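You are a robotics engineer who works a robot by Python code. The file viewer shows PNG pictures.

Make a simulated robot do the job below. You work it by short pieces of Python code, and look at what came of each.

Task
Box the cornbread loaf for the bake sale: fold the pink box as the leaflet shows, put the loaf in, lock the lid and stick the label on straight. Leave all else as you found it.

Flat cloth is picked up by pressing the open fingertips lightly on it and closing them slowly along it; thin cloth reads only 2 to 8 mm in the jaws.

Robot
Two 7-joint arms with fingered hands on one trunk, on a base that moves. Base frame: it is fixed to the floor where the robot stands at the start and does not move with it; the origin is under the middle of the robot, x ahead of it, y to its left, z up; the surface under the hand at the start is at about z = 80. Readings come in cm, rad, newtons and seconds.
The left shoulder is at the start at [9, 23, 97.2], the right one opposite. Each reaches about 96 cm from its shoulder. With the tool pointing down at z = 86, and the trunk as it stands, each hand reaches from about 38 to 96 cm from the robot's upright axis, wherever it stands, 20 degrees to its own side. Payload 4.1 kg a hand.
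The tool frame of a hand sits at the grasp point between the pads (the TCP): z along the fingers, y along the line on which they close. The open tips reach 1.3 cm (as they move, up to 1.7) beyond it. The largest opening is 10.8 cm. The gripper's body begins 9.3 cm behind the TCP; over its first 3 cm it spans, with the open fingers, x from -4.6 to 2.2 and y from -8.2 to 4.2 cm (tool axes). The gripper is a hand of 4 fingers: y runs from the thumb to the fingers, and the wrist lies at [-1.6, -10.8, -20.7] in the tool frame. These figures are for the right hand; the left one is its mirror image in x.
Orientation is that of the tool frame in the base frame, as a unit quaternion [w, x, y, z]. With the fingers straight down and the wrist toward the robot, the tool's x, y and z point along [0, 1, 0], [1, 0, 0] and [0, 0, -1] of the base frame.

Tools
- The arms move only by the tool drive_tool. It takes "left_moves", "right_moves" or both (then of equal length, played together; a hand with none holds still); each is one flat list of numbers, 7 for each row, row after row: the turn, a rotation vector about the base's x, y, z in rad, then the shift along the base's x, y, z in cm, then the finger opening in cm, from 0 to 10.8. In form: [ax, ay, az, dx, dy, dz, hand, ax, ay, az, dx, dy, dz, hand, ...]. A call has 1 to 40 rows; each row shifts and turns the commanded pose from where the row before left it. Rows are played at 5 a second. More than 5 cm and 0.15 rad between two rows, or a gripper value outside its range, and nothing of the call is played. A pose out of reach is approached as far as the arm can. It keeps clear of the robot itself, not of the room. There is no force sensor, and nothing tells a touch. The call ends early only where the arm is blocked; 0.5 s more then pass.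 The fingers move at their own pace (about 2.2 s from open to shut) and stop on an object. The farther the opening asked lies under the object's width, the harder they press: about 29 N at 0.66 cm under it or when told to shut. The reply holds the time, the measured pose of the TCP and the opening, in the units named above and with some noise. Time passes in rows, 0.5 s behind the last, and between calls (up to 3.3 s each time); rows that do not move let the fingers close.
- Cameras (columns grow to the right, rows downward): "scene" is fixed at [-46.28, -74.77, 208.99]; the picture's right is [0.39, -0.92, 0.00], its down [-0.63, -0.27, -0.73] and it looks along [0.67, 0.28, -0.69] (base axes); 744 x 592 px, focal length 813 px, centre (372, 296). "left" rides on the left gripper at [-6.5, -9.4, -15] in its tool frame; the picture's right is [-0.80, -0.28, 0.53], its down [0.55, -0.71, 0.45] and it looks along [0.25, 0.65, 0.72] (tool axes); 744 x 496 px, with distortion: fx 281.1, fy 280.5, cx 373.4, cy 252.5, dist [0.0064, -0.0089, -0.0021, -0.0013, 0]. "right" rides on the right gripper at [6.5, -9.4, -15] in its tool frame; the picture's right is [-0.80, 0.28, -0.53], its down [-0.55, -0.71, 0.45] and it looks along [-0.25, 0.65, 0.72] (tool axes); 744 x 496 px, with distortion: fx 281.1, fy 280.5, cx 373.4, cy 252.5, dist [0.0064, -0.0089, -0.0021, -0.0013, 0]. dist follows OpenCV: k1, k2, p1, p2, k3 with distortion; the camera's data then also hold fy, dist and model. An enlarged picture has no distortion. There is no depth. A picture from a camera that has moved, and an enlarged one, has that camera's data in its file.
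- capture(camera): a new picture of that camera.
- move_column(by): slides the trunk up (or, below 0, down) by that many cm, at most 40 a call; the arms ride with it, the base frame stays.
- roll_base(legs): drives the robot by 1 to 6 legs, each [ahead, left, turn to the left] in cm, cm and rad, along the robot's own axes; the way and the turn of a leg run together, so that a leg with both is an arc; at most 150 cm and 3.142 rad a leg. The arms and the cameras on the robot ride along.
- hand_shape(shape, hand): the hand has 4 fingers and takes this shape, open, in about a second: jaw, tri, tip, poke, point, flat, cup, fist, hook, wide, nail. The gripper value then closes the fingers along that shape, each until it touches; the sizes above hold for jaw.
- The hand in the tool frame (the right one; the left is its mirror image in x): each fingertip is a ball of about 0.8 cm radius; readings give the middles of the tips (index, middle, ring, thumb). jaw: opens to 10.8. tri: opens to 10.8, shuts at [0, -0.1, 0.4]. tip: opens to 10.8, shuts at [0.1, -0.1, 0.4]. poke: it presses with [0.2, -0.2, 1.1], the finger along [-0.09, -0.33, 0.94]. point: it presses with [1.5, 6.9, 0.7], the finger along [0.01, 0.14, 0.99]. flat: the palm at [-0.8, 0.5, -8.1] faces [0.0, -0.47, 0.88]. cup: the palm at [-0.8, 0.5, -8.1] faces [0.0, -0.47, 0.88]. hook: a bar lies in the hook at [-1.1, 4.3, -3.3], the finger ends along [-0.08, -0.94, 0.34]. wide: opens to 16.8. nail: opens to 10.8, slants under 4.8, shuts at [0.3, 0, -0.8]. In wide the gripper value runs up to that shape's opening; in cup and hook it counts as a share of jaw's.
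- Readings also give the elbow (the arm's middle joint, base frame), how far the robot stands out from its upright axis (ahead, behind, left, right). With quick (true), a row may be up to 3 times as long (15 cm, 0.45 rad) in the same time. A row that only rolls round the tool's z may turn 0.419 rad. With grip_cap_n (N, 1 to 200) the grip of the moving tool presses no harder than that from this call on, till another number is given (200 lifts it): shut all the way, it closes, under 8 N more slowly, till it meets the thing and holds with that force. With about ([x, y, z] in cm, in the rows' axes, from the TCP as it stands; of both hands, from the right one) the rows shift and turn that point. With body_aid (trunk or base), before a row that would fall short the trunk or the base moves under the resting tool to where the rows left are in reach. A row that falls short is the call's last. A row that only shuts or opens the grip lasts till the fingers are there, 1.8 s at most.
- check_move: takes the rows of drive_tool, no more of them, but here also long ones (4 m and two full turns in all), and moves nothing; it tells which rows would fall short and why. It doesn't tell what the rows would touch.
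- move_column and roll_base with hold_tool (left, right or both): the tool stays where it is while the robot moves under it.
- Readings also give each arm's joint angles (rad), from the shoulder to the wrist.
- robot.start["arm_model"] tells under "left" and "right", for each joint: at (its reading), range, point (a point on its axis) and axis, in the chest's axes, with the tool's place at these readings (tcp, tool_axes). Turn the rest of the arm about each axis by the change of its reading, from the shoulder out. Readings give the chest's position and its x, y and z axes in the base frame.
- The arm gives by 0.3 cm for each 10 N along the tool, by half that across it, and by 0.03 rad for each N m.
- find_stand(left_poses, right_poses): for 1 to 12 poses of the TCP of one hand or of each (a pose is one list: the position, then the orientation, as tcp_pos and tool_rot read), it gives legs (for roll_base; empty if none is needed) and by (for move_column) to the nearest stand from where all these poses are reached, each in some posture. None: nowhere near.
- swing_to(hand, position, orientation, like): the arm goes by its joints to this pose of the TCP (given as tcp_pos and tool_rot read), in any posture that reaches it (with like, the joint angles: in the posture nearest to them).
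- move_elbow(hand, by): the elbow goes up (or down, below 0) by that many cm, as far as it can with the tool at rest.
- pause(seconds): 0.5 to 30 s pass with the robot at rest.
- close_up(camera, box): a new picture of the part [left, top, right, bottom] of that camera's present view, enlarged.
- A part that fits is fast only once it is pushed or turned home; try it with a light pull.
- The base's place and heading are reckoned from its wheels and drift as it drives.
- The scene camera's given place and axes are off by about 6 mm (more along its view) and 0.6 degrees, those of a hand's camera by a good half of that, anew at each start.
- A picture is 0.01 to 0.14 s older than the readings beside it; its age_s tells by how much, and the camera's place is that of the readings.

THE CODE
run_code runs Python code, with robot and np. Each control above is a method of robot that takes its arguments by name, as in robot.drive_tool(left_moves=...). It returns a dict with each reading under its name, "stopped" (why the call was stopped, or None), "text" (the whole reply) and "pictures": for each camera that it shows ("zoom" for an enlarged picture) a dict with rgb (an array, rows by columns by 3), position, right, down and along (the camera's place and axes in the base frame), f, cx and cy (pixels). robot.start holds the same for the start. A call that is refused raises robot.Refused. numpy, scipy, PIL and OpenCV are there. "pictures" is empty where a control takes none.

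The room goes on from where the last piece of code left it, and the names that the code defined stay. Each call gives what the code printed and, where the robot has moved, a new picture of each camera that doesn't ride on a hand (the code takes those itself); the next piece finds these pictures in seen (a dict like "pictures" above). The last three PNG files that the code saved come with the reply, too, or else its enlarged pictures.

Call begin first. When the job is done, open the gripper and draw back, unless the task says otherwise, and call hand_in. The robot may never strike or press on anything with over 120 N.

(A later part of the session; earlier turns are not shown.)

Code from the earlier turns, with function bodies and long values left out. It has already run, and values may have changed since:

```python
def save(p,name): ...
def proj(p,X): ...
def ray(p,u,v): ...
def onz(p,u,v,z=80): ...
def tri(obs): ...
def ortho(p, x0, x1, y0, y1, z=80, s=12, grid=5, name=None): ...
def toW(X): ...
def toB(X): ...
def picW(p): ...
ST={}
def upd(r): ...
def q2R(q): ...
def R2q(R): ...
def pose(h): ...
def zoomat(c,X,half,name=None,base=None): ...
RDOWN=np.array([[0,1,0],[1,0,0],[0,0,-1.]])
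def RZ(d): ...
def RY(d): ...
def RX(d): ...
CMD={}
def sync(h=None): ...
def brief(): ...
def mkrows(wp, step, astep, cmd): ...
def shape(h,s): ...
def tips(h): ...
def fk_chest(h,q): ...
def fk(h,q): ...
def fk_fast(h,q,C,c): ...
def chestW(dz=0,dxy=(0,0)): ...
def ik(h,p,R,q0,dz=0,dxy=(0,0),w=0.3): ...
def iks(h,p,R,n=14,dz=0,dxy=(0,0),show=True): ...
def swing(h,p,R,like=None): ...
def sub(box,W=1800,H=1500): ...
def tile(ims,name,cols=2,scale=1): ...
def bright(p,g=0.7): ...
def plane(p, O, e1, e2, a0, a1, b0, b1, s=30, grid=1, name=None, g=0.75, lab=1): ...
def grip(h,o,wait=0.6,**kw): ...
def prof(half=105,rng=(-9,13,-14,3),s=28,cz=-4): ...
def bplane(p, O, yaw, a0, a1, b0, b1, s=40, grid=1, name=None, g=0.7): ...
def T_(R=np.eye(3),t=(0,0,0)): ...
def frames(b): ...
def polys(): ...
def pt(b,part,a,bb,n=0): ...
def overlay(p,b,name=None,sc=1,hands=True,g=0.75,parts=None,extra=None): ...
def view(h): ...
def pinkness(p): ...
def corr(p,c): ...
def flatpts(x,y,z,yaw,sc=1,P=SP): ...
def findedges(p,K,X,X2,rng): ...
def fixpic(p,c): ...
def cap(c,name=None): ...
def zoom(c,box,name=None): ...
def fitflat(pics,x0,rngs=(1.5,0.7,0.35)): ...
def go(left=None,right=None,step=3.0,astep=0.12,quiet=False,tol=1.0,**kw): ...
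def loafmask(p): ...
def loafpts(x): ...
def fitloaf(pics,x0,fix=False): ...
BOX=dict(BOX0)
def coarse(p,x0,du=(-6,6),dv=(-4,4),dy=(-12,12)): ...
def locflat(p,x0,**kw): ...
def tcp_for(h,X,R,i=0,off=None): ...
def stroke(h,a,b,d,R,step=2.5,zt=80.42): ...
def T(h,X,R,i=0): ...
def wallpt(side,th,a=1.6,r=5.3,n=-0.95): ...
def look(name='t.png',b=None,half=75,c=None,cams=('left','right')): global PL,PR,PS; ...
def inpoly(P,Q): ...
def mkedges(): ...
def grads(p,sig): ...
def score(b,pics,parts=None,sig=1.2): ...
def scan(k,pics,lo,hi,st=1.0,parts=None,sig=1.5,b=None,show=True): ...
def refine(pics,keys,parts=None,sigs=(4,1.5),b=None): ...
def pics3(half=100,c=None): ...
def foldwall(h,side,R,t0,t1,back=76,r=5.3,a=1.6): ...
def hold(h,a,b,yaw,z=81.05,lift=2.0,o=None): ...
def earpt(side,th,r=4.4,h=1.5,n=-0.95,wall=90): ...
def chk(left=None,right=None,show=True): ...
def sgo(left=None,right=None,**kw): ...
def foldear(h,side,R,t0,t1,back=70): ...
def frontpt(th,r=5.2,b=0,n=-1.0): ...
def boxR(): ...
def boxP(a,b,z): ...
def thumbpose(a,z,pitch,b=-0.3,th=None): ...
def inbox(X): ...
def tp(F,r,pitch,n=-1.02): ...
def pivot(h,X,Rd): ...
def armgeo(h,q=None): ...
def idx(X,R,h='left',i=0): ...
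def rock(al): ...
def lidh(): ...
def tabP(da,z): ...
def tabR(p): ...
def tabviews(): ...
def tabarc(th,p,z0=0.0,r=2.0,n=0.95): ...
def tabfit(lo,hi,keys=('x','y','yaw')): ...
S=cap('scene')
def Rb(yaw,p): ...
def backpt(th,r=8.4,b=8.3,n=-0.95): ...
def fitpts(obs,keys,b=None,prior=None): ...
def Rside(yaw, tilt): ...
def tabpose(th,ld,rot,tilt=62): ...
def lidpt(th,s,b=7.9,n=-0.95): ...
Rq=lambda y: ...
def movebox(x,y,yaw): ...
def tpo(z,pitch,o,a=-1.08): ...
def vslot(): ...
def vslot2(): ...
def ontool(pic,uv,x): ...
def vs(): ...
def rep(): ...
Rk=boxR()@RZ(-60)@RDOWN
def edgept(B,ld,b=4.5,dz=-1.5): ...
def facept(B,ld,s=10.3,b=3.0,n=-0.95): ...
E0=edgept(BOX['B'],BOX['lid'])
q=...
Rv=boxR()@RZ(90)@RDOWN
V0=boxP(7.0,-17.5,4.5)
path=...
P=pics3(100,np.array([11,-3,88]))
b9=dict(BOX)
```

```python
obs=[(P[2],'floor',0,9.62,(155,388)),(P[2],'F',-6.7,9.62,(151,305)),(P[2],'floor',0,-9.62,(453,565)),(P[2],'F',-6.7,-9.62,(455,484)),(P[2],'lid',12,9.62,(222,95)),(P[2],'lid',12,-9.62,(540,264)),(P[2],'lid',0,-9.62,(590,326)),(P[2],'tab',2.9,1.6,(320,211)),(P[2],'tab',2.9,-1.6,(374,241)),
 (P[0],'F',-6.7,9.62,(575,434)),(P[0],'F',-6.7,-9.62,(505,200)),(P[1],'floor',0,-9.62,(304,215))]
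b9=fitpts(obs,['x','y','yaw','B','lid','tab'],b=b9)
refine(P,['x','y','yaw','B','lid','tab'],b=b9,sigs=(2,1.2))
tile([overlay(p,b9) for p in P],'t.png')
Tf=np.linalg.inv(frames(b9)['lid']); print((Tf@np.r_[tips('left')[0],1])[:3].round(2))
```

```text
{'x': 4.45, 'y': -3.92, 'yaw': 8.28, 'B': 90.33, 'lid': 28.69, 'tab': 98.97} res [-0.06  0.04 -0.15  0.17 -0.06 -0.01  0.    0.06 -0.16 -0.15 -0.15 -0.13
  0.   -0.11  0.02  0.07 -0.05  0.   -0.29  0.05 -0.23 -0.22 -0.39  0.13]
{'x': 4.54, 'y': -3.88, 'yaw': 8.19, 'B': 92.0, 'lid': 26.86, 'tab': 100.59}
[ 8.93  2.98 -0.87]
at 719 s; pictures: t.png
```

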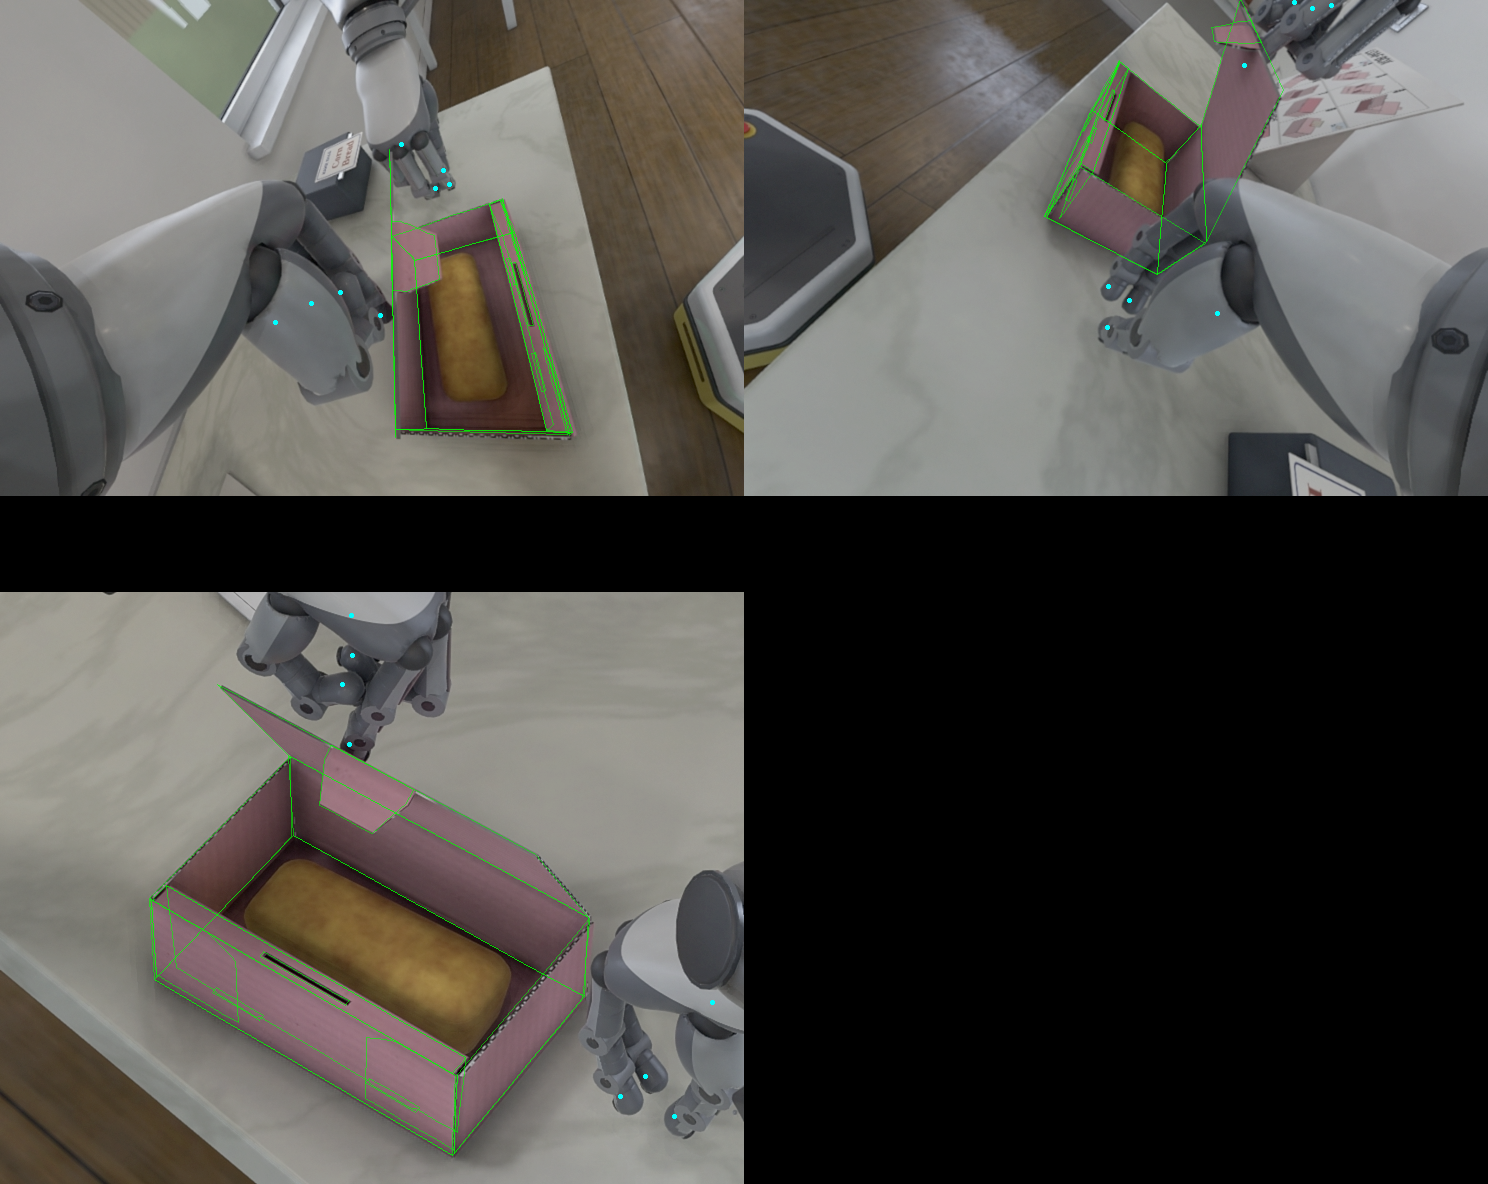

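```python
BOX.update(b9); BOX['B']=91; BOX['lid']=28; BOX['tab']=99
sgo(left=[idx(facept(91,34,s=8.5,b=2.4,n=-0.88),Rk),idx(facept(91,42,s=8.1,b=1.8,n=-0.88),Rk),idx(facept(91,50,s=7.9,b=1.3,n=-0.88),Rk)],step=0.6)
def fitall(b,P):
    refine(P,['x','y','yaw'],b=b,parts=['floor','L','R','F','rim'],sigs=(5,2,1.2)); scan('lid',P,b['lid']-20,b['lid']+10,1,b=b); refine(P,['B','lid','tab'],b=b,sigs=(2,1.2))
    Tf=np.linalg.inv(frames(b)['lid']); print('contact',(Tf@np.r_[tips('left')[0],1])[:3].round(2))
P=pics3(100,np.array([11,-3,88]))
b9=dict(BOX); b9['lid']=50; fitall(b9,P)
tile([overlay(p,b9) for p in P],'t.png')
```

```text
left tcp [11.18 -1.63 92.8 ] err [-0.06 -0.03 -0.12] rot err [ 0.2  0.1 -0. ] open 0.0 poke q [ 1.14  1.07 -1.08  2.09  1.36 -0.96  0.2 ] elb [-13.  36. 112.]
right tcp [ 12.92 -20.47  84.86] err [-0.04 -0.19  0.21] rot err [ 0.2  0.3 -0.1] open 1.15 tri q [ 1.5   0.89 -1.62  1.76  2.   -0.64 -0.63] elb [ -7. -56. 119.]
{'x': 4.53, 'y': -3.92, 'yaw': 8.21}
lid 51.0 peak/median 1.70
{'B': 92.36, 'lid': 48.6, 'tab': 98.94}
contact [ 7.51  1.02 -0.9 ]
at 721 s; pictures: scene, t.png
```

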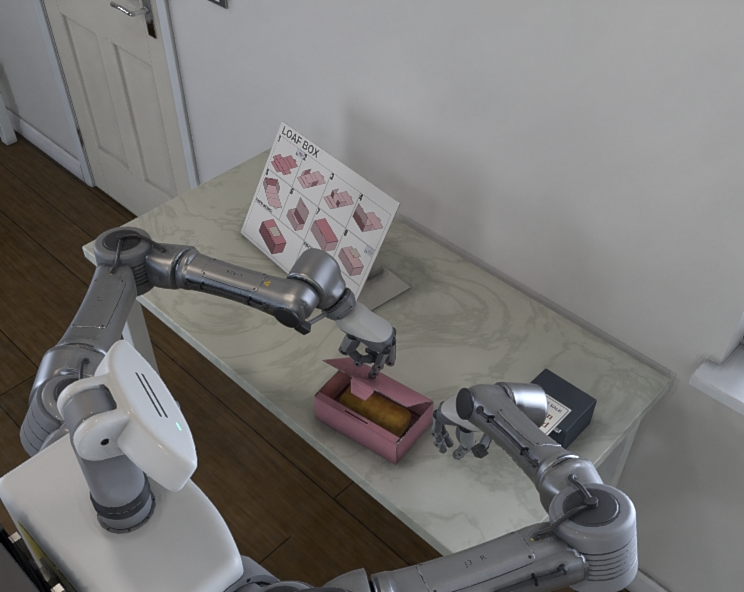

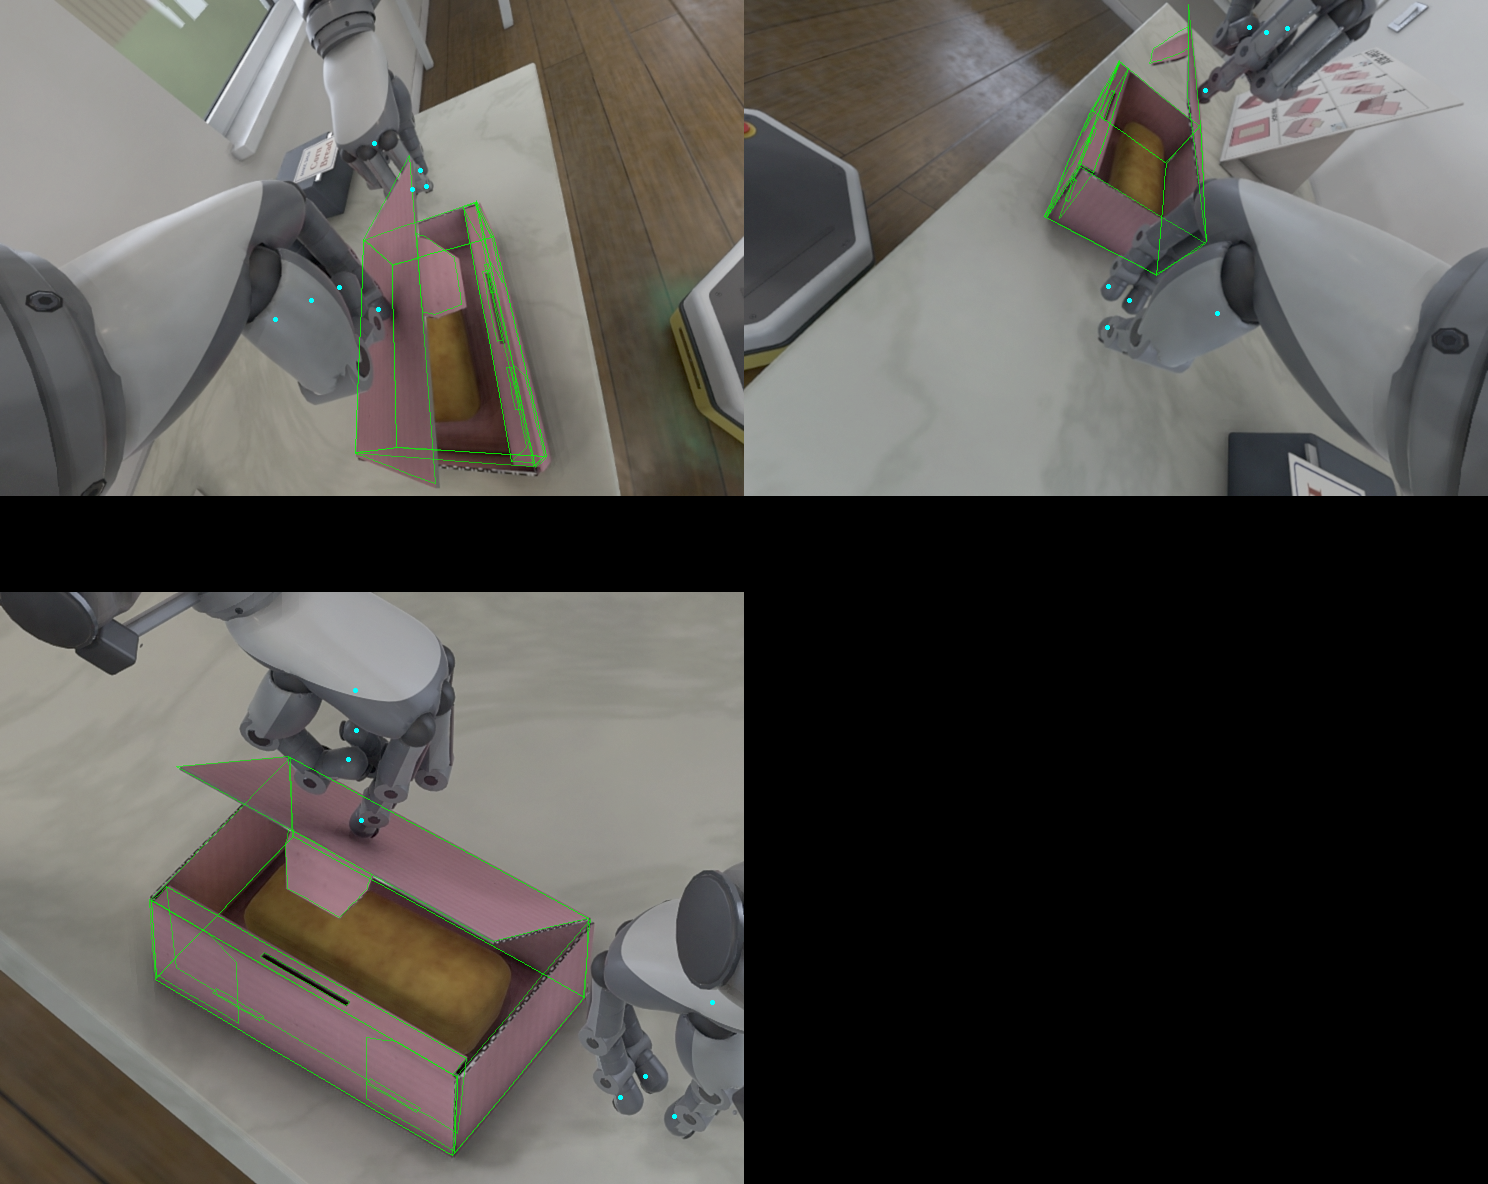

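```python
BOX.update(x=b9['x'],y=b9['y'],yaw=b9['yaw'])
Rv=boxR()@RZ(90)@RDOWN; V0=boxP(7.1,-17.8,3.0)
sgo(right=[(V0,Rv)],step=1.5,quiet=True)
# finger path continues from the measured contact
off=tips('left')[0]-facept(92,49,s=7.5,b=1.0,n=-0.9); cmdtip=CMD['left'][0]+CMD['left'][1]@np.array(ST['left_fingertips'][0]); OFF=cmdtip-facept(92,49,s=7.5,b=1.0,n=-0.9); print(off.round(2),OFF.round(2))
TIP=np.array(ST['left_fingertips'][0])
def fp(B,ld,s,b=1.0): return (facept(B,ld,s=s,b=b,n=-0.9)+OFF-Rk@TIP,Rk)
sgo(left=[fp(92,56,7.35),fp(92,63,7.2),fp(91.5,69,7.1)],step=0.5)
def tabv():
    return [zoomat('right',boxP(0.5,0,8),55),zoomat('left',boxP(0.5,0,8),80),zoomat('scene',boxP(0.5,0,8),30,base=S)]
P=pics3(100,np.array([11,-3,88])); b9=dict(BOX); b9.update(B=91.5,lid=69); fitall(b9,P)
V=tabv(); tile([overlay(p,None,hands=False) for p in V]+[overlay(P[2],b9)],'t.png')
print('tab tip',inbox(pt(b9,'tab',2.9,0)).round(2))
```

```text
[-0.44  0.3   0.1 ] [-0.34  0.37  0.21]
left tcp [10.21 -1.93 90.55] err [ 0.03 -0.18 -0.18] rot err [ 0.2  0.1 -0. ] open 0.0 poke q [ 1.1   1.06 -1.1   2.12  1.3  -0.94  0.23] elb [-13.  37. 111.]
right tcp [ 14.13 -20.72  83.12] err [ 0.03 -0.2  -0.03] rot err [0.1 0.3 0.2] open 1.15 tri q [ 1.41  0.82 -1.5   1.61  2.1  -0.83 -0.92] elb [ -6. -54. 116.]
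{'x': 4.79, 'y': -4.01, 'yaw': 8.92}
lid 76.0 peak/median 1.31
{'B': 92.88, 'lid': 66.86, 'tab': 107.59}
contact [ 7.29  1.1  -0.71]
tab tip [ 0.91 -0.12  8.1 ]
at 724 s; pictures: scene, t.png
```

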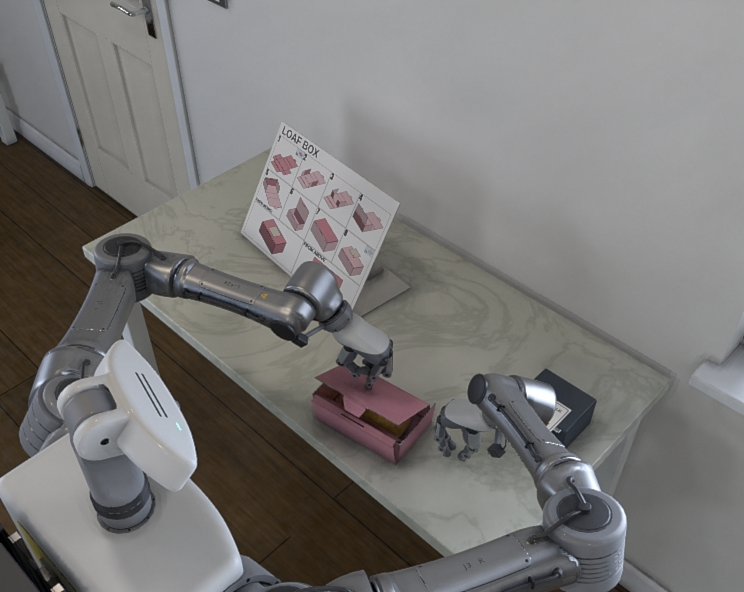

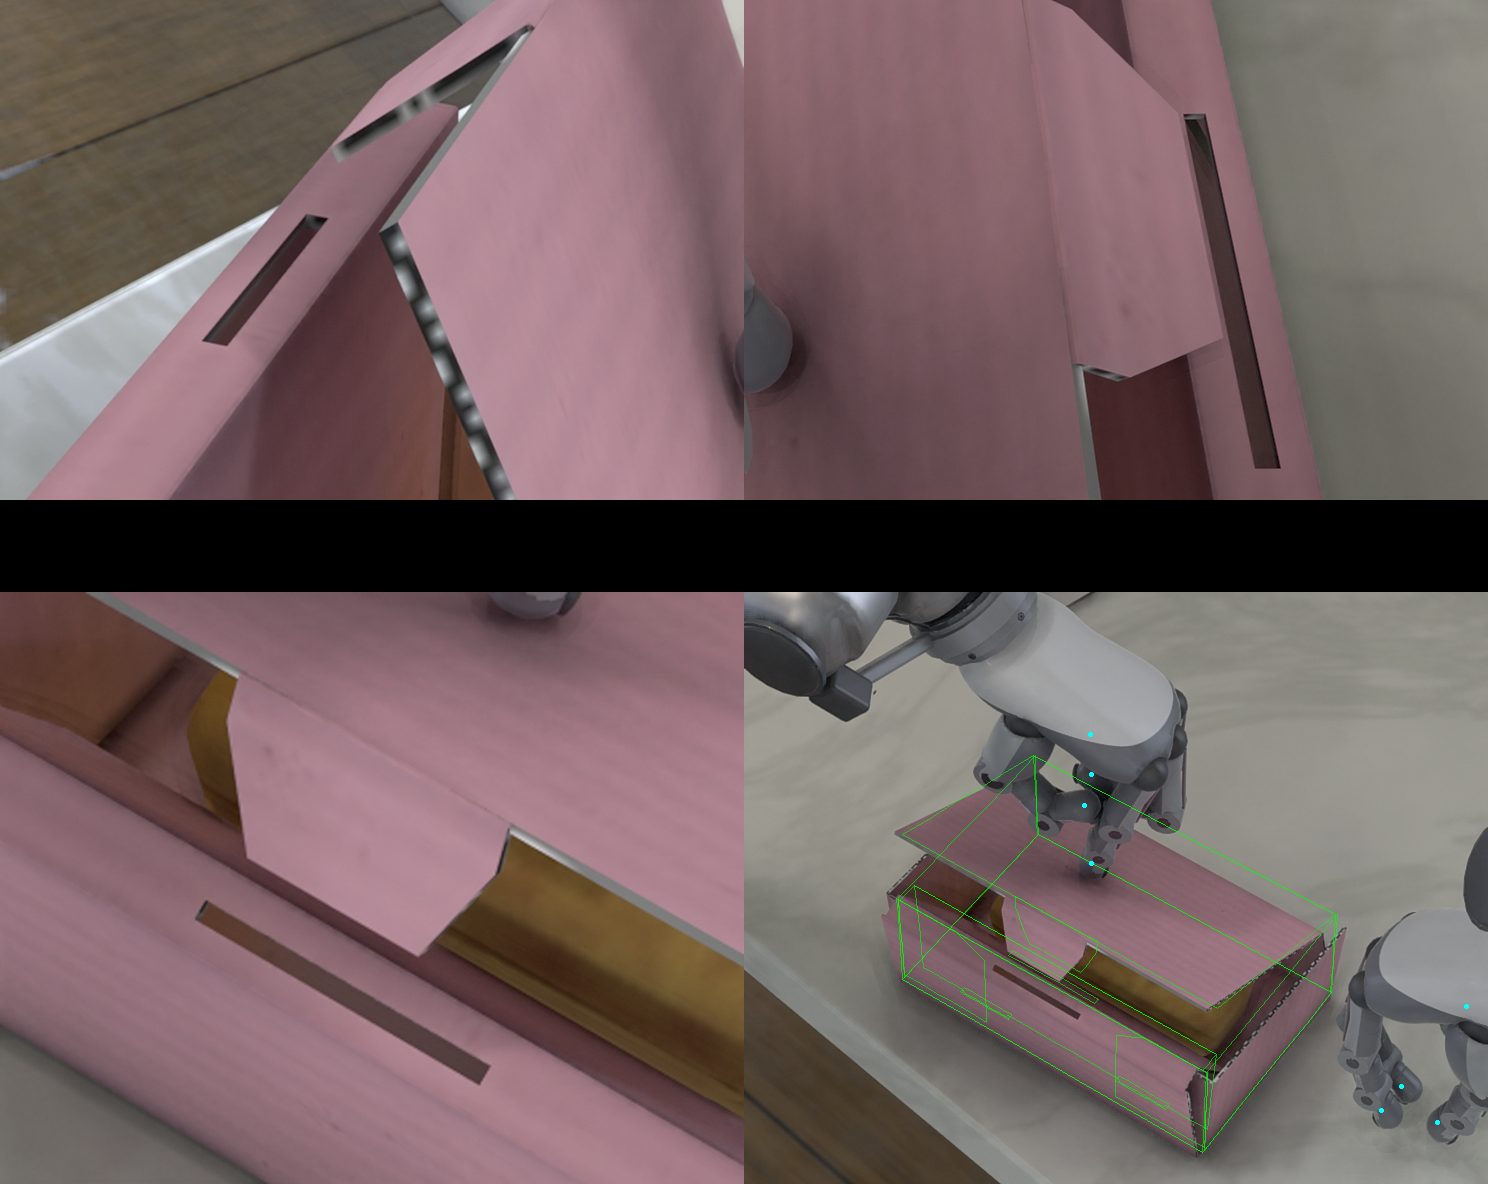

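```python
obs=[(P[2],'F',-6.7,9.62,(137,323)),(P[2],'L',0.15,6.62,(144,301)),(P[2],'lid',12,9.62,(151,239)),(P[2],'lid',12,-9.62,(465,418)),(P[2],'lid',0,-9.62,(580,340)),(P[2],'R',12.28,-6.62,(603,337)),(P[2],'R',0.15,-6.62,(469,488)),(P[2],'F',-6.7,-9.62,(443,500)),(P[2],'floor',0,-9.62,(455,565)),(P[2],'floor',0,9.62,(157,389))]
b10=fitpts(obs,['x','y','yaw','B','lid','F','L','R'],b=dict(BOX,B=98,lid=60))
refine(P,['B','lid','tab','F','rim','L','R'],b=b10,sigs=(2,1.2))
print(ST['left_fingertips'],TIP)
tile([overlay(P[0],None,hands=False),overlay(P[1],None,hands=False),overlay(zoomat('right',boxP(3,-4,5),130),None,hands=False),overlay(P[2],b10)],'t.png')
```

```text
{'x': 4.56, 'y': -4.0, 'yaw': 8.05, 'B': 100.03, 'lid': 55.13, 'F': 80.23, 'L': 84.58, 'R': 84.53} res [ 0.03 -0.03 -0.01  0.02 -0.02  0.   -0.07 -0.03  0.05 -0.01 -0.03 -0.15
  0.03  0.14  0.06  0.1  -0.04 -0.01  0.   -0.06]
{'B': 100.95, 'lid': 54.79, 'tab': 99.63, 'F': 81.71, 'rim': 89.37, 'L': 82.3, 'R': 84.68}
[[-0.24, 0.04, 0.37], [0.99, -0.34, -4.97], [2.73, -0.86, -5.92], [-0.61, -0.27, -4.4]] [-0.3 -0.2  0.3]
at 724 s; pictures: t.png
```

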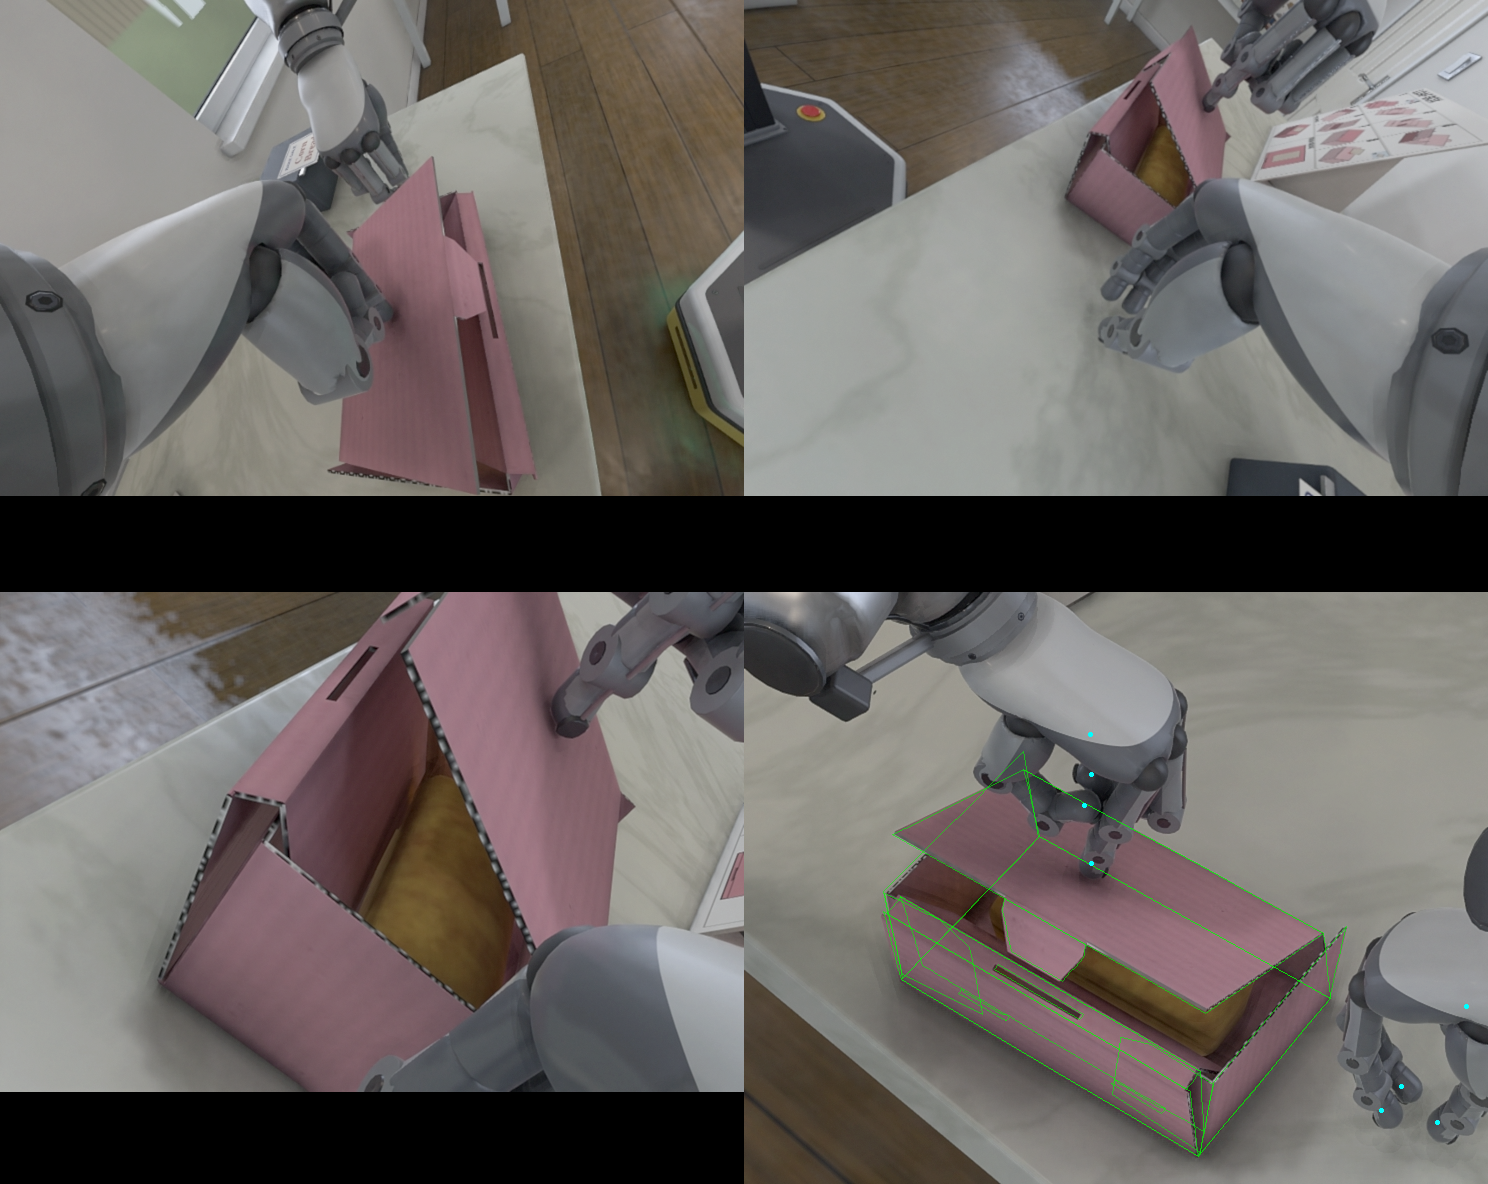

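```python
BOX.update(x=b10['x'],y=b10['y'],yaw=b10['yaw'])
t0=tips('left')[0]; Tf=np.linalg.inv(frames(b10)['lid']); print((Tf@np.r_[t0,1])[:3].round(2))
path=[idx(facept(B_,l_,s=s_,b=1.2,n=-0.95),Rk) for B_,l_,s_ in((95,49,7.8),(88,42,8.6),(79,35,9.5),(70,28,10.2),(62,22,10.5),(56,17,10.8))]
path+=[(path[-1][0]+[1.0,0,2.5],Rk),(path[-1][0]+[0,1,7],Rk)]
sgo(left=path,step=1.0)
P=pics3(100,np.array([11,-3,88]))
b11=dict(b10); b11.update(B=63,lid=23)
refine(P,['x','y','yaw'],b=b11,parts=['floor','L','R'],sigs=(3,1.2)); scan('B',P,45,100,1,b=b11); refine(P,['B','lid','tab'],b=b11,sigs=(4,2,1.2)); refine(P,['F','rim','inn','L','R'],b=b11,sigs=(4,2,1.2))
tile([overlay(p,b11) for p in P]+[overlay(zoomat('right',boxP(3,-4,5),130),None,hands=False)],'t.png')
```

```text
[ 6.31  1.14 -0.78]
left tcp [ 24.7    1.   103.29] err [ 0.01 -0.18  0.04] rot err [ 0.2  0.1 -0. ] open 0.0 poke q [ 1.36  0.9  -0.96  1.52  1.68 -1.18 -0.2 ] elb [ -8.  30. 117.]
right tcp [ 14.14 -20.73  83.11] err [ 0.04 -0.22 -0.04] rot err [0.1 0.3 0.2] open 1.15 tri q [ 1.41  0.82 -1.5   1.61  2.09 -0.83 -0.91] elb [ -6. -54. 116.]
{'x': 4.55, 'y': -4.03, 'yaw': 8.07}
B 79.0 peak/median 1.80
{'B': 75.75, 'lid': 28.17, 'tab': 100.96}
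{'F': 81.5, 'rim': 89.52, 'inn': 90.97, 'L': 83.54, 'R': 86.36}
at 730 s; pictures: scene, t.png
```

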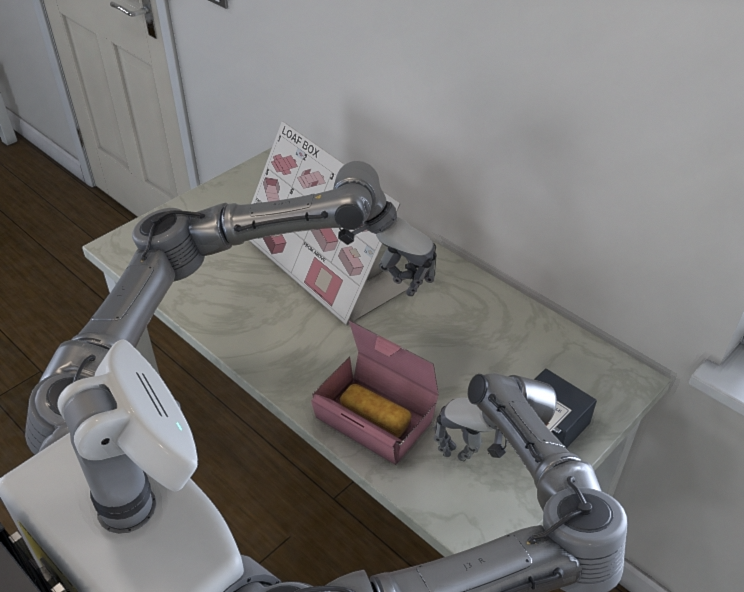

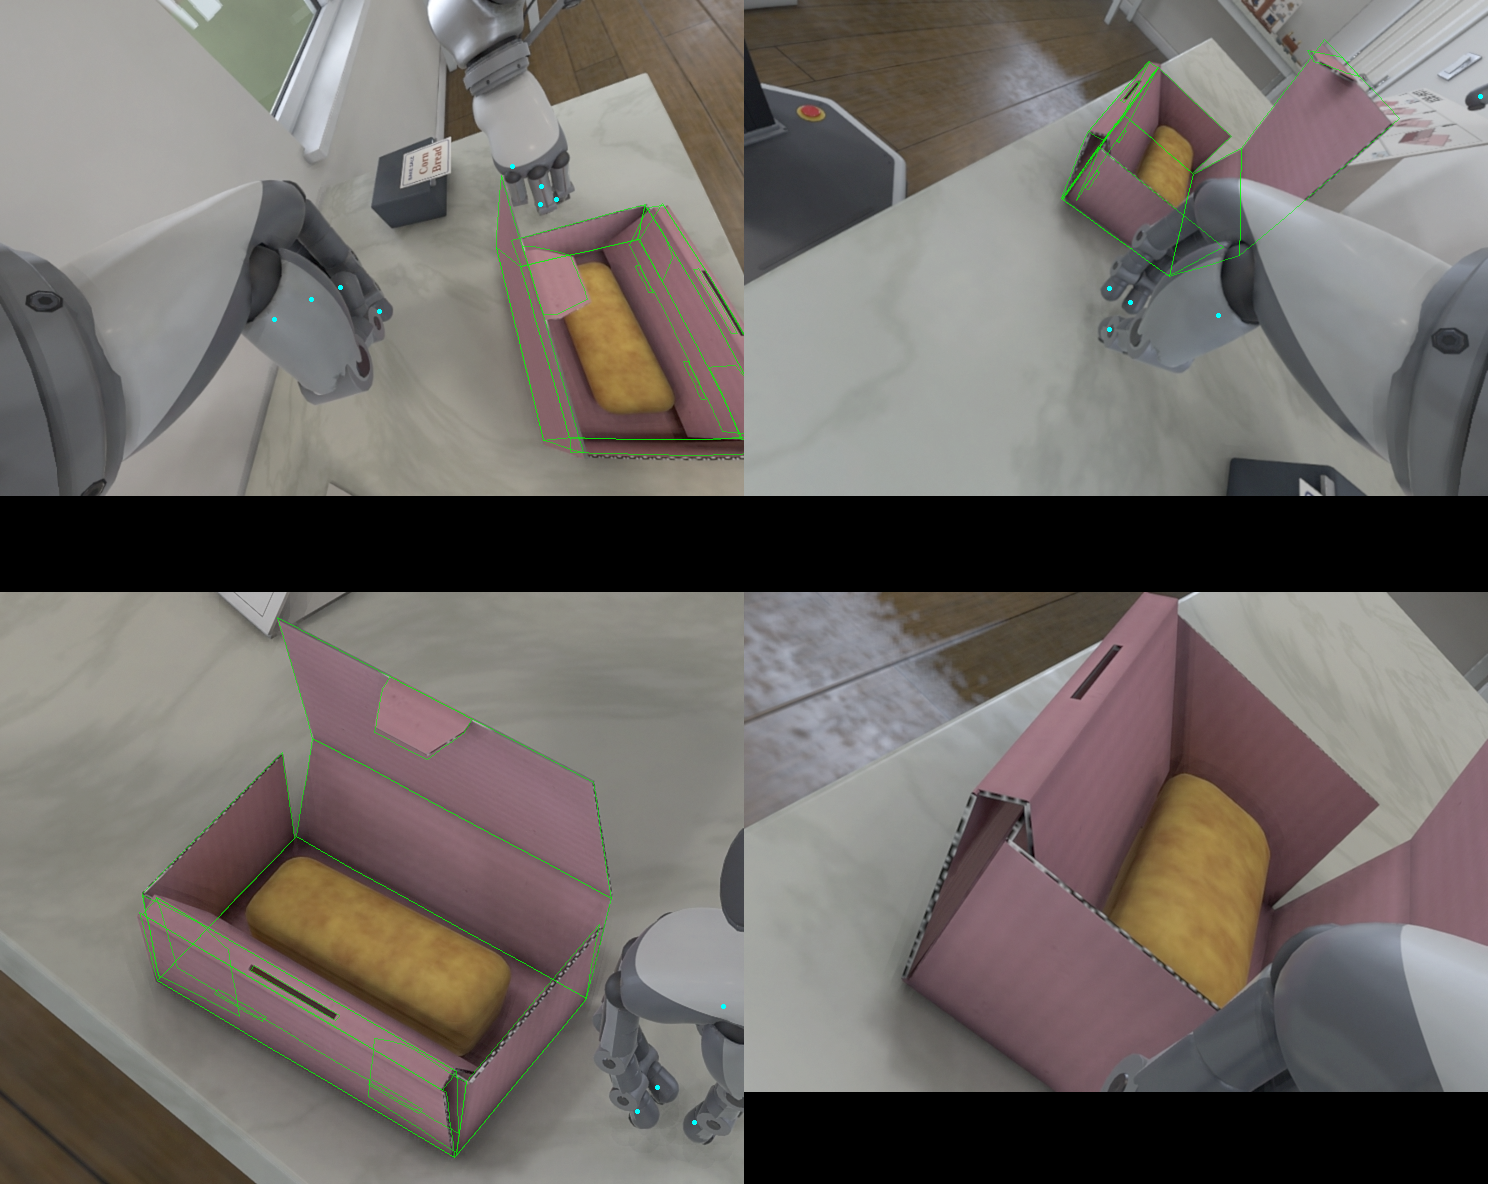

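```python
zr=zoomat('right',boxP(3,-4,5),130)
obs=[(P[2],'L',12.28,6.62,(283,162)),(P[2],'L',0.15,6.62,(146,300)),(P[2],'R',12.28,-6.62,(601,335)),(P[2],'R',0.15,-6.62,(470,490)),(P[2],'F',-6.7,-9.62,(443,500)),(P[2],'F',-6.7,9.62,(139,322)),(P[2],'floor',0,9.62,(157,389)),(P[2],'floor',0,-9.62,(455,565)),(P[2],'floor',12.4,9.62,(296,244)),(P[2],'floor',12.4,-9.62,(586,406)),
(zr,'L',12.28,6.62,(635,212)),(zr,'floor',12.4,9.62,(526,313)),(zr,'R',0.15,-6.62,(265,248)),(zr,'floor',0,-9.62,(161,386)),(zr,'F',-6.7,-9.62,(231,201)),(zr,'rim',-1.2,-9.42,(285,208)),(P[0],'inn',-6.55,9.1,(686,436))]
b11=fitpts(obs,['x','y','yaw','F','L','R','rim','inn'],b=b11)
BOX.update(b11); print(inbox(pt(BOX,'inn',-6.75,5)).round(2))
tile([overlay(P[2],BOX),overlay(zr,BOX),overlay(P[0],BOX)],'t.png')
```

```text
{'x': 4.58, 'y': -3.9, 'yaw': 8.42, 'F': 81.45, 'L': 86.08, 'R': 83.98, 'rim': 67.55, 'inn': 84.73} res [ 0.02 -0.03 -0.08  0.12  0.02 -0.15  0.01 -0.04  0.12 -0.12 -0.08 -0.11
 -0.1  -0.09 -0.07 -0.12 -0.17 -0.03 -0.08 -0.14  0.01  0.03  0.05  0.24
 -0.2  -0.01 -0.21  0.12 -0.06  0.03 -0.16 -0.01 -0.   -0.11]
[4.03 5.   1.8 ]
at 730 s; pictures: t.png
```

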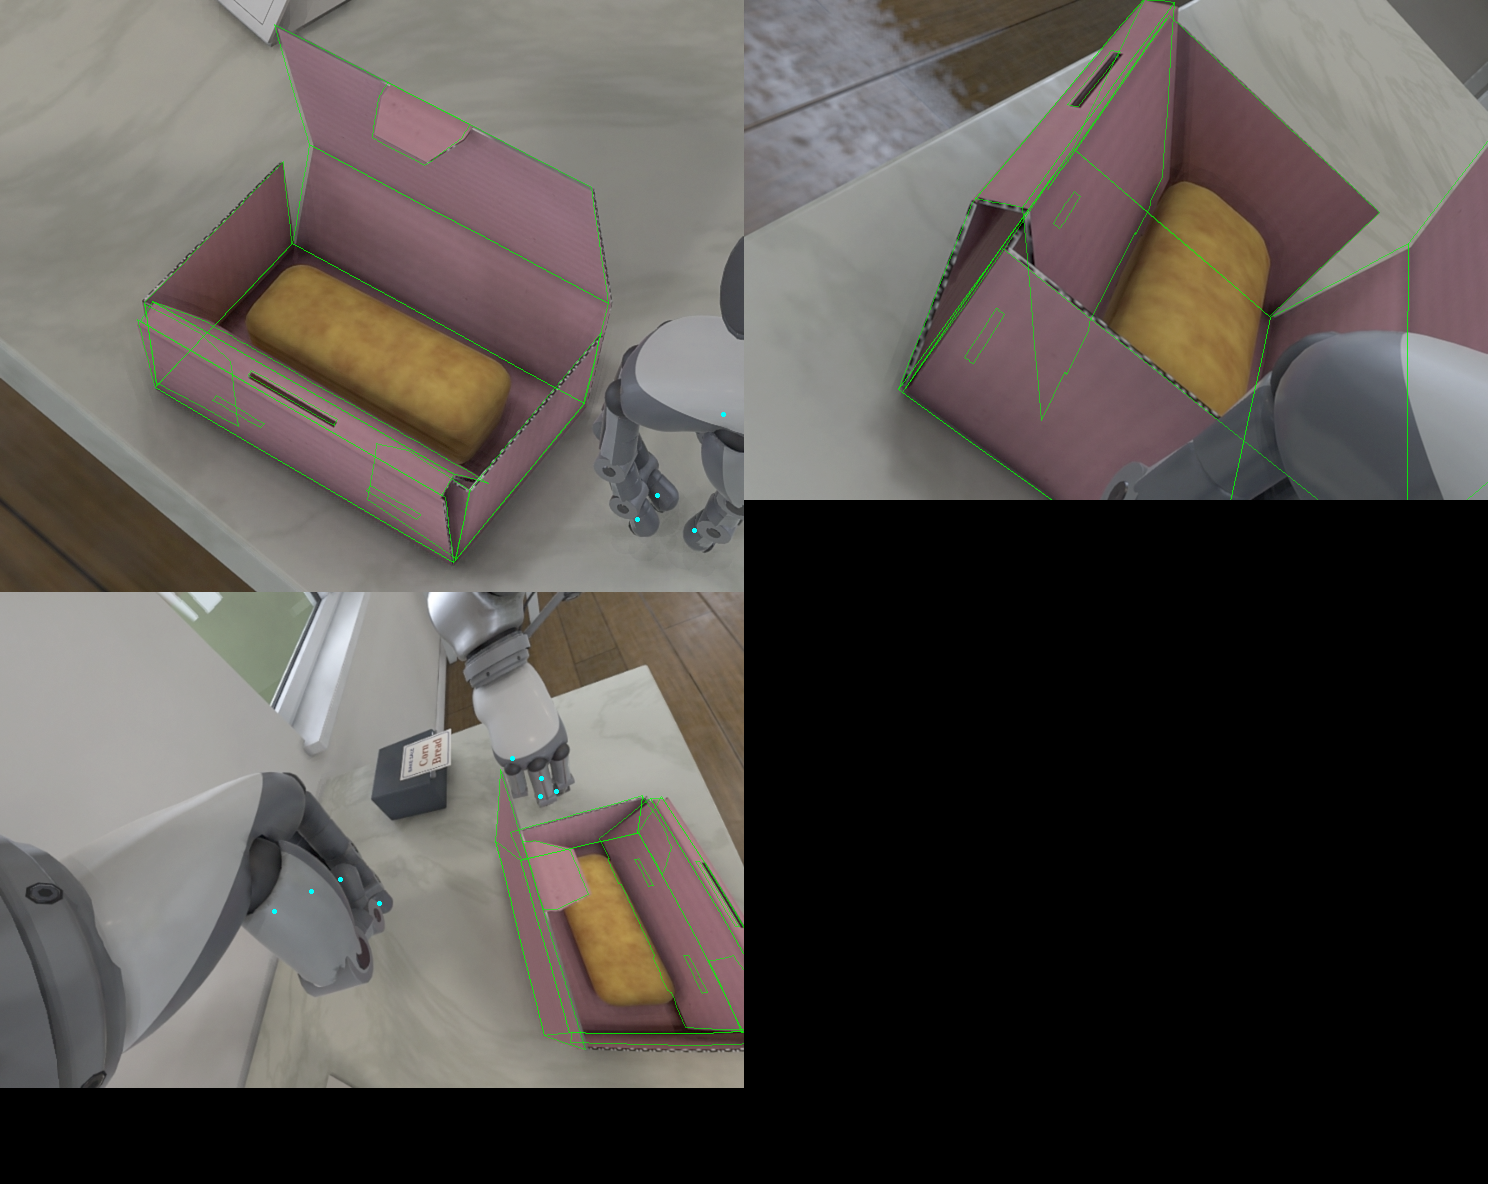

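```python
Rr=boxR()@RZ(90)@RY(-28)@RDOWN; Rl2=boxR()@RZ(-90)@RY(-28)@RDOWN
wr=[idx(boxP(6,-14.5,6.5),Rr,'right',0),idx(boxP(6,-12.0,5.6),Rr,'right',0)]
wl=[idx(boxP(19,15,20),Rk),idx(boxP(8,15,12),Rl2),idx(boxP(6.5,12.0,5.6),Rl2)]
for h,w in(('right',wr),('left',wl)):
    q=np.array(ST[h+'_joint angles'])
    for p,R in w:
        q,e,mg,pts=ik(h,p,R,q,w=0.05); g_=armgeo(h,q); print(h,q.round(2),round(e,2),round(mg,2),{k:v.round(0).tolist() for k,v in g_.items() if k in('wrist','cap','top','elbow')})
sgo(right=wr,step=2,astep=0.08,quiet=True); print({k:v.round(0).tolist() for k,v in armgeo('right').items()})
sgo(left=wl,step=2.5,quiet=True); print({k:v.round(0).tolist() for k,v in armgeo('left').items()})
sgo(right=[idx(boxP(6,-10.15,5.6),Rr,'right',0)],left=[idx(boxP(6.5,10.3,5.6),Rl2)],step=0.3)
print(inbox(tips('right')).round(2).tolist(),inbox(tips('left'))[0].round(2))
P=pics3(100,np.array([11,-3,86]))
b12=dict(BOX); b12.update(L=90,R=90); refine(P,['x','y','yaw','L','R'],b=b12,parts=['floor','L','R','B','lid'],sigs=(2,1.2))
tile([overlay(p,b12) for p in P],'t.png')
```

```text
right [ 0.95  0.75 -0.82  1.51  2.15 -1.07 -1.13] 0.0 0.71 {'wrist': [18.0, -37.0, 100.0], 'cap': [13.0, -34.0, 108.0], 'top': [20.0, -39.0, 96.0], 'elbow': [-10.0, -57.0, 102.0]}
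right [ 0.89  0.66 -0.73  1.52  2.02 -1.1  -1.06] 0.0 0.84 {'wrist': [18.0, -35.0, 99.0], 'cap': [12.0, -32.0, 107.0], 'top': [20.0, -36.0, 95.0], 'elbow': [-10.0, -54.0, 99.0]}
left [ 1.2   1.13 -0.89  1.59  1.8  -1.19 -0.4 ] 0.0 0.82 {'wrist': [18.0, 24.0, 121.0], 'cap': [11.0, 17.0, 124.0], 'top': [21.0, 27.0, 120.0], 'elbow': [-13.0, 38.0, 116.0]}
left [ 0.56  1.05 -0.29  1.76  2.1  -1.19 -0.95] 0.0 0.75 {'wrist': [9.0, 32.0, 106.0], 'cap': [4.0, 27.0, 113.0], 'top': [12.0, 34.0, 102.0], 'elbow': [-23.0, 41.0, 101.0]}
left [ 0.45  0.88 -0.24  1.8   1.92 -1.2  -0.94] 0.0 0.72 {'wrist': [8.0, 28.0, 99.0], 'cap': [3.0, 24.0, 107.0], 'top': [11.0, 30.0, 96.0], 'elbow': [-24.0, 38.0, 94.0]}
{'wrist': [18.0, -35.0, 99.0], 'fore': [15.0, -33.0, 105.0], 'cap': [14.0, -31.0, 108.0], 'top': [19.0, -36.0, 95.0], 'j5': [1.0, -50.0, 106.0], 'elbow': [-8.0, -56.0, 108.0]}
{'wrist': [8.0, 29.0, 99.0], 'fore': [5.0, 26.0, 105.0], 'cap': [4.0, 24.0, 108.0], 'top': [10.0, 30.0, 96.0], 'j5': [-13.0, 39.0, 103.0], 'elbow': [-23.0, 43.0, 103.0]}
left tcp [ 9.63  7.45 86.1 ] err [-0.08 -0.04  0.04] rot err [ 0.1  0.  -0. ] open 0.0 poke q [ 0.65  1.13 -0.64  1.81  2.19 -0.9  -1.06] elb [-22.  42. 103.]
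right tcp [ 13.09 -14.5   85.7 ] err [-0.08 -0.21  0.26] rot err [0.4 0.1 0.1] open 1.0 tri q [ 1.16  0.79 -1.16  1.51  2.43 -0.85 -1.26] elb [ -8. -56. 107.]
[[5.89, -10.35, 5.87], [7.88, -10.62, 5.65], [9.53, -15.29, 10.42], [6.89, -12.74, 4.65]] [ 6.35 10.68  5.65]
{'x': 4.67, 'y': -3.95, 'yaw': 8.35, 'L': 92.46, 'R': 93.22}
at 737 s; pictures: scene, t.png
```

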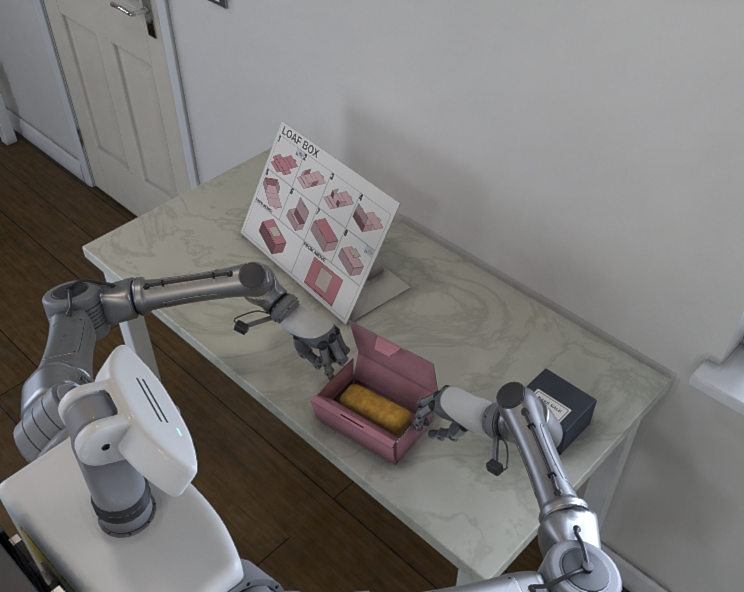

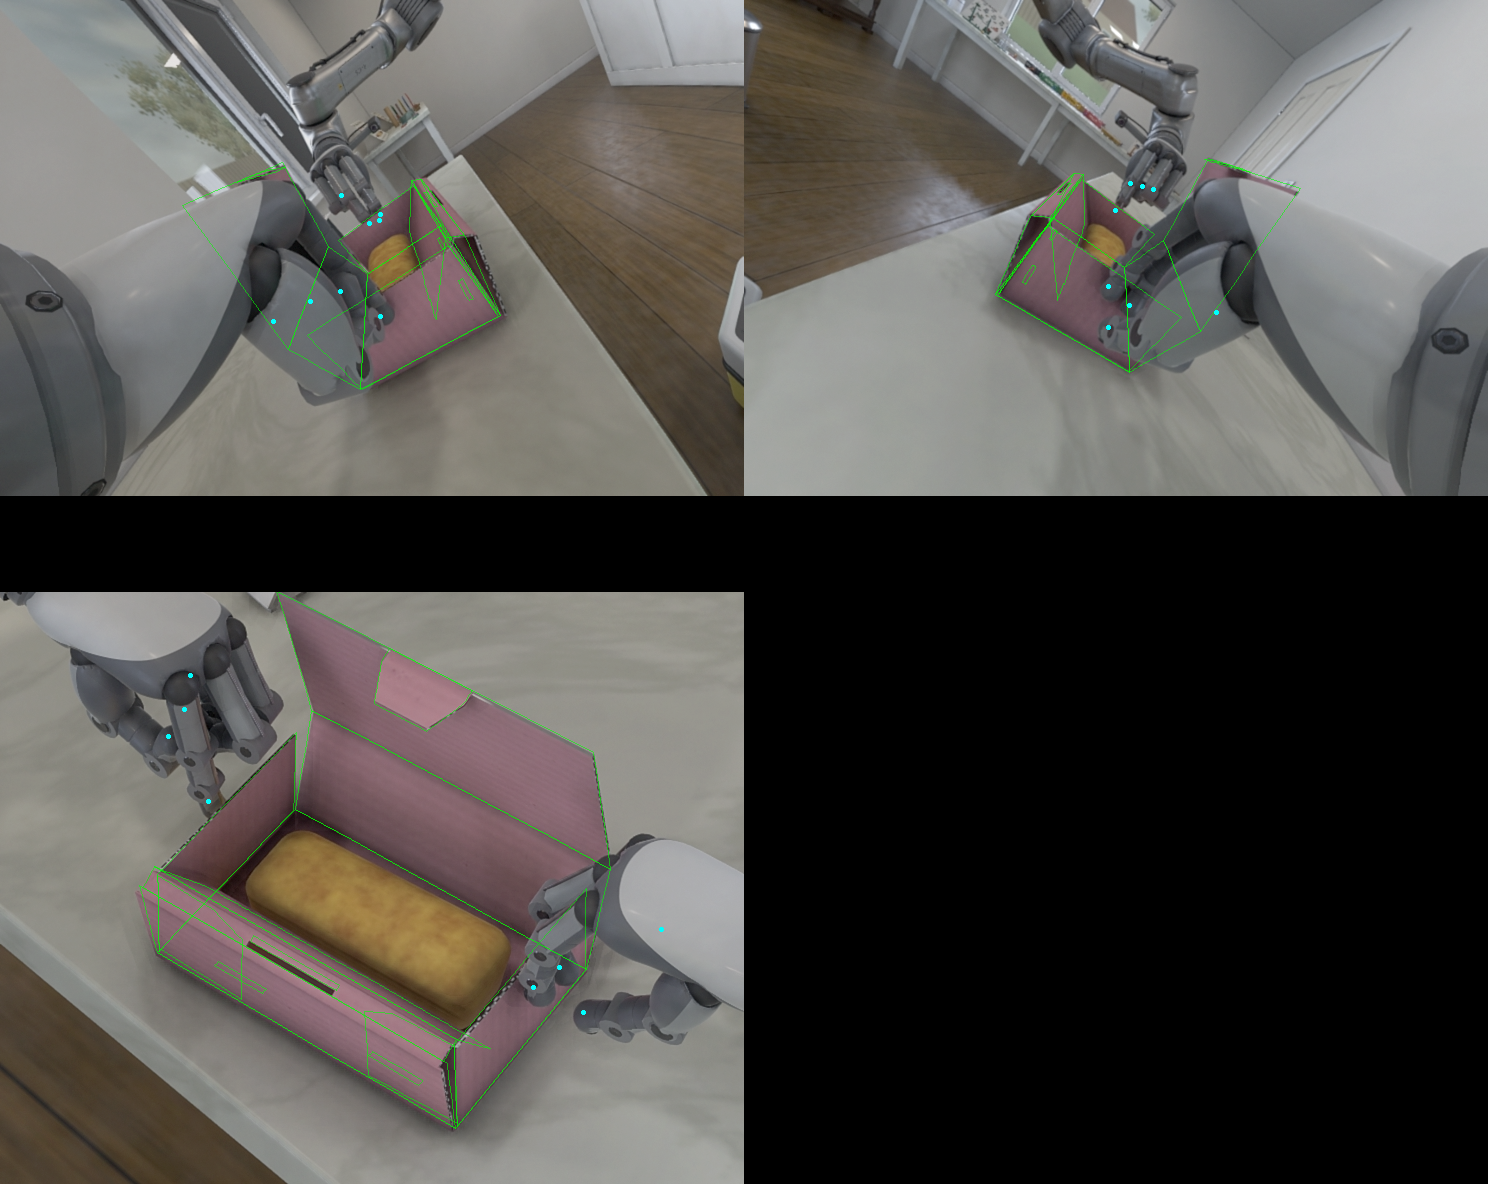

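```python
sgo(right=[idx(boxP(6,-11.0,5.6),Rr,'right',0),idx(boxP(6,-13.5,6.2),Rr,'right',0)],left=[idx(boxP(6.5,11.2,5.6),Rl2),idx(boxP(6.5,13.5,6.2),Rl2)],step=0.3,quiet=True)
upd(robot.pause(seconds=1.0))
P=pics3(100,np.array([11,-3,86]))
b12.update(L=89,R=89); refine(P,['x','y','yaw','L','R'],b=b12,parts=['floor','L','R','B','lid'],sigs=(2,1.2))
tile([overlay(P[2],b12),overlay(zoomat('left',boxP(2,9,5),70),None,hands=False),overlay(zoomat('right',boxP(2,-9,5),70),None,hands=False),overlay(zoomat('scene',boxP(1,-8,5),25,base=S),None,hands=False)],'t.png')
```

```text
{'x': 4.51, 'y': -3.98, 'yaw': 8.05, 'L': 92.68, 'R': 91.27}
at 741 s; pictures: scene, t.png
```

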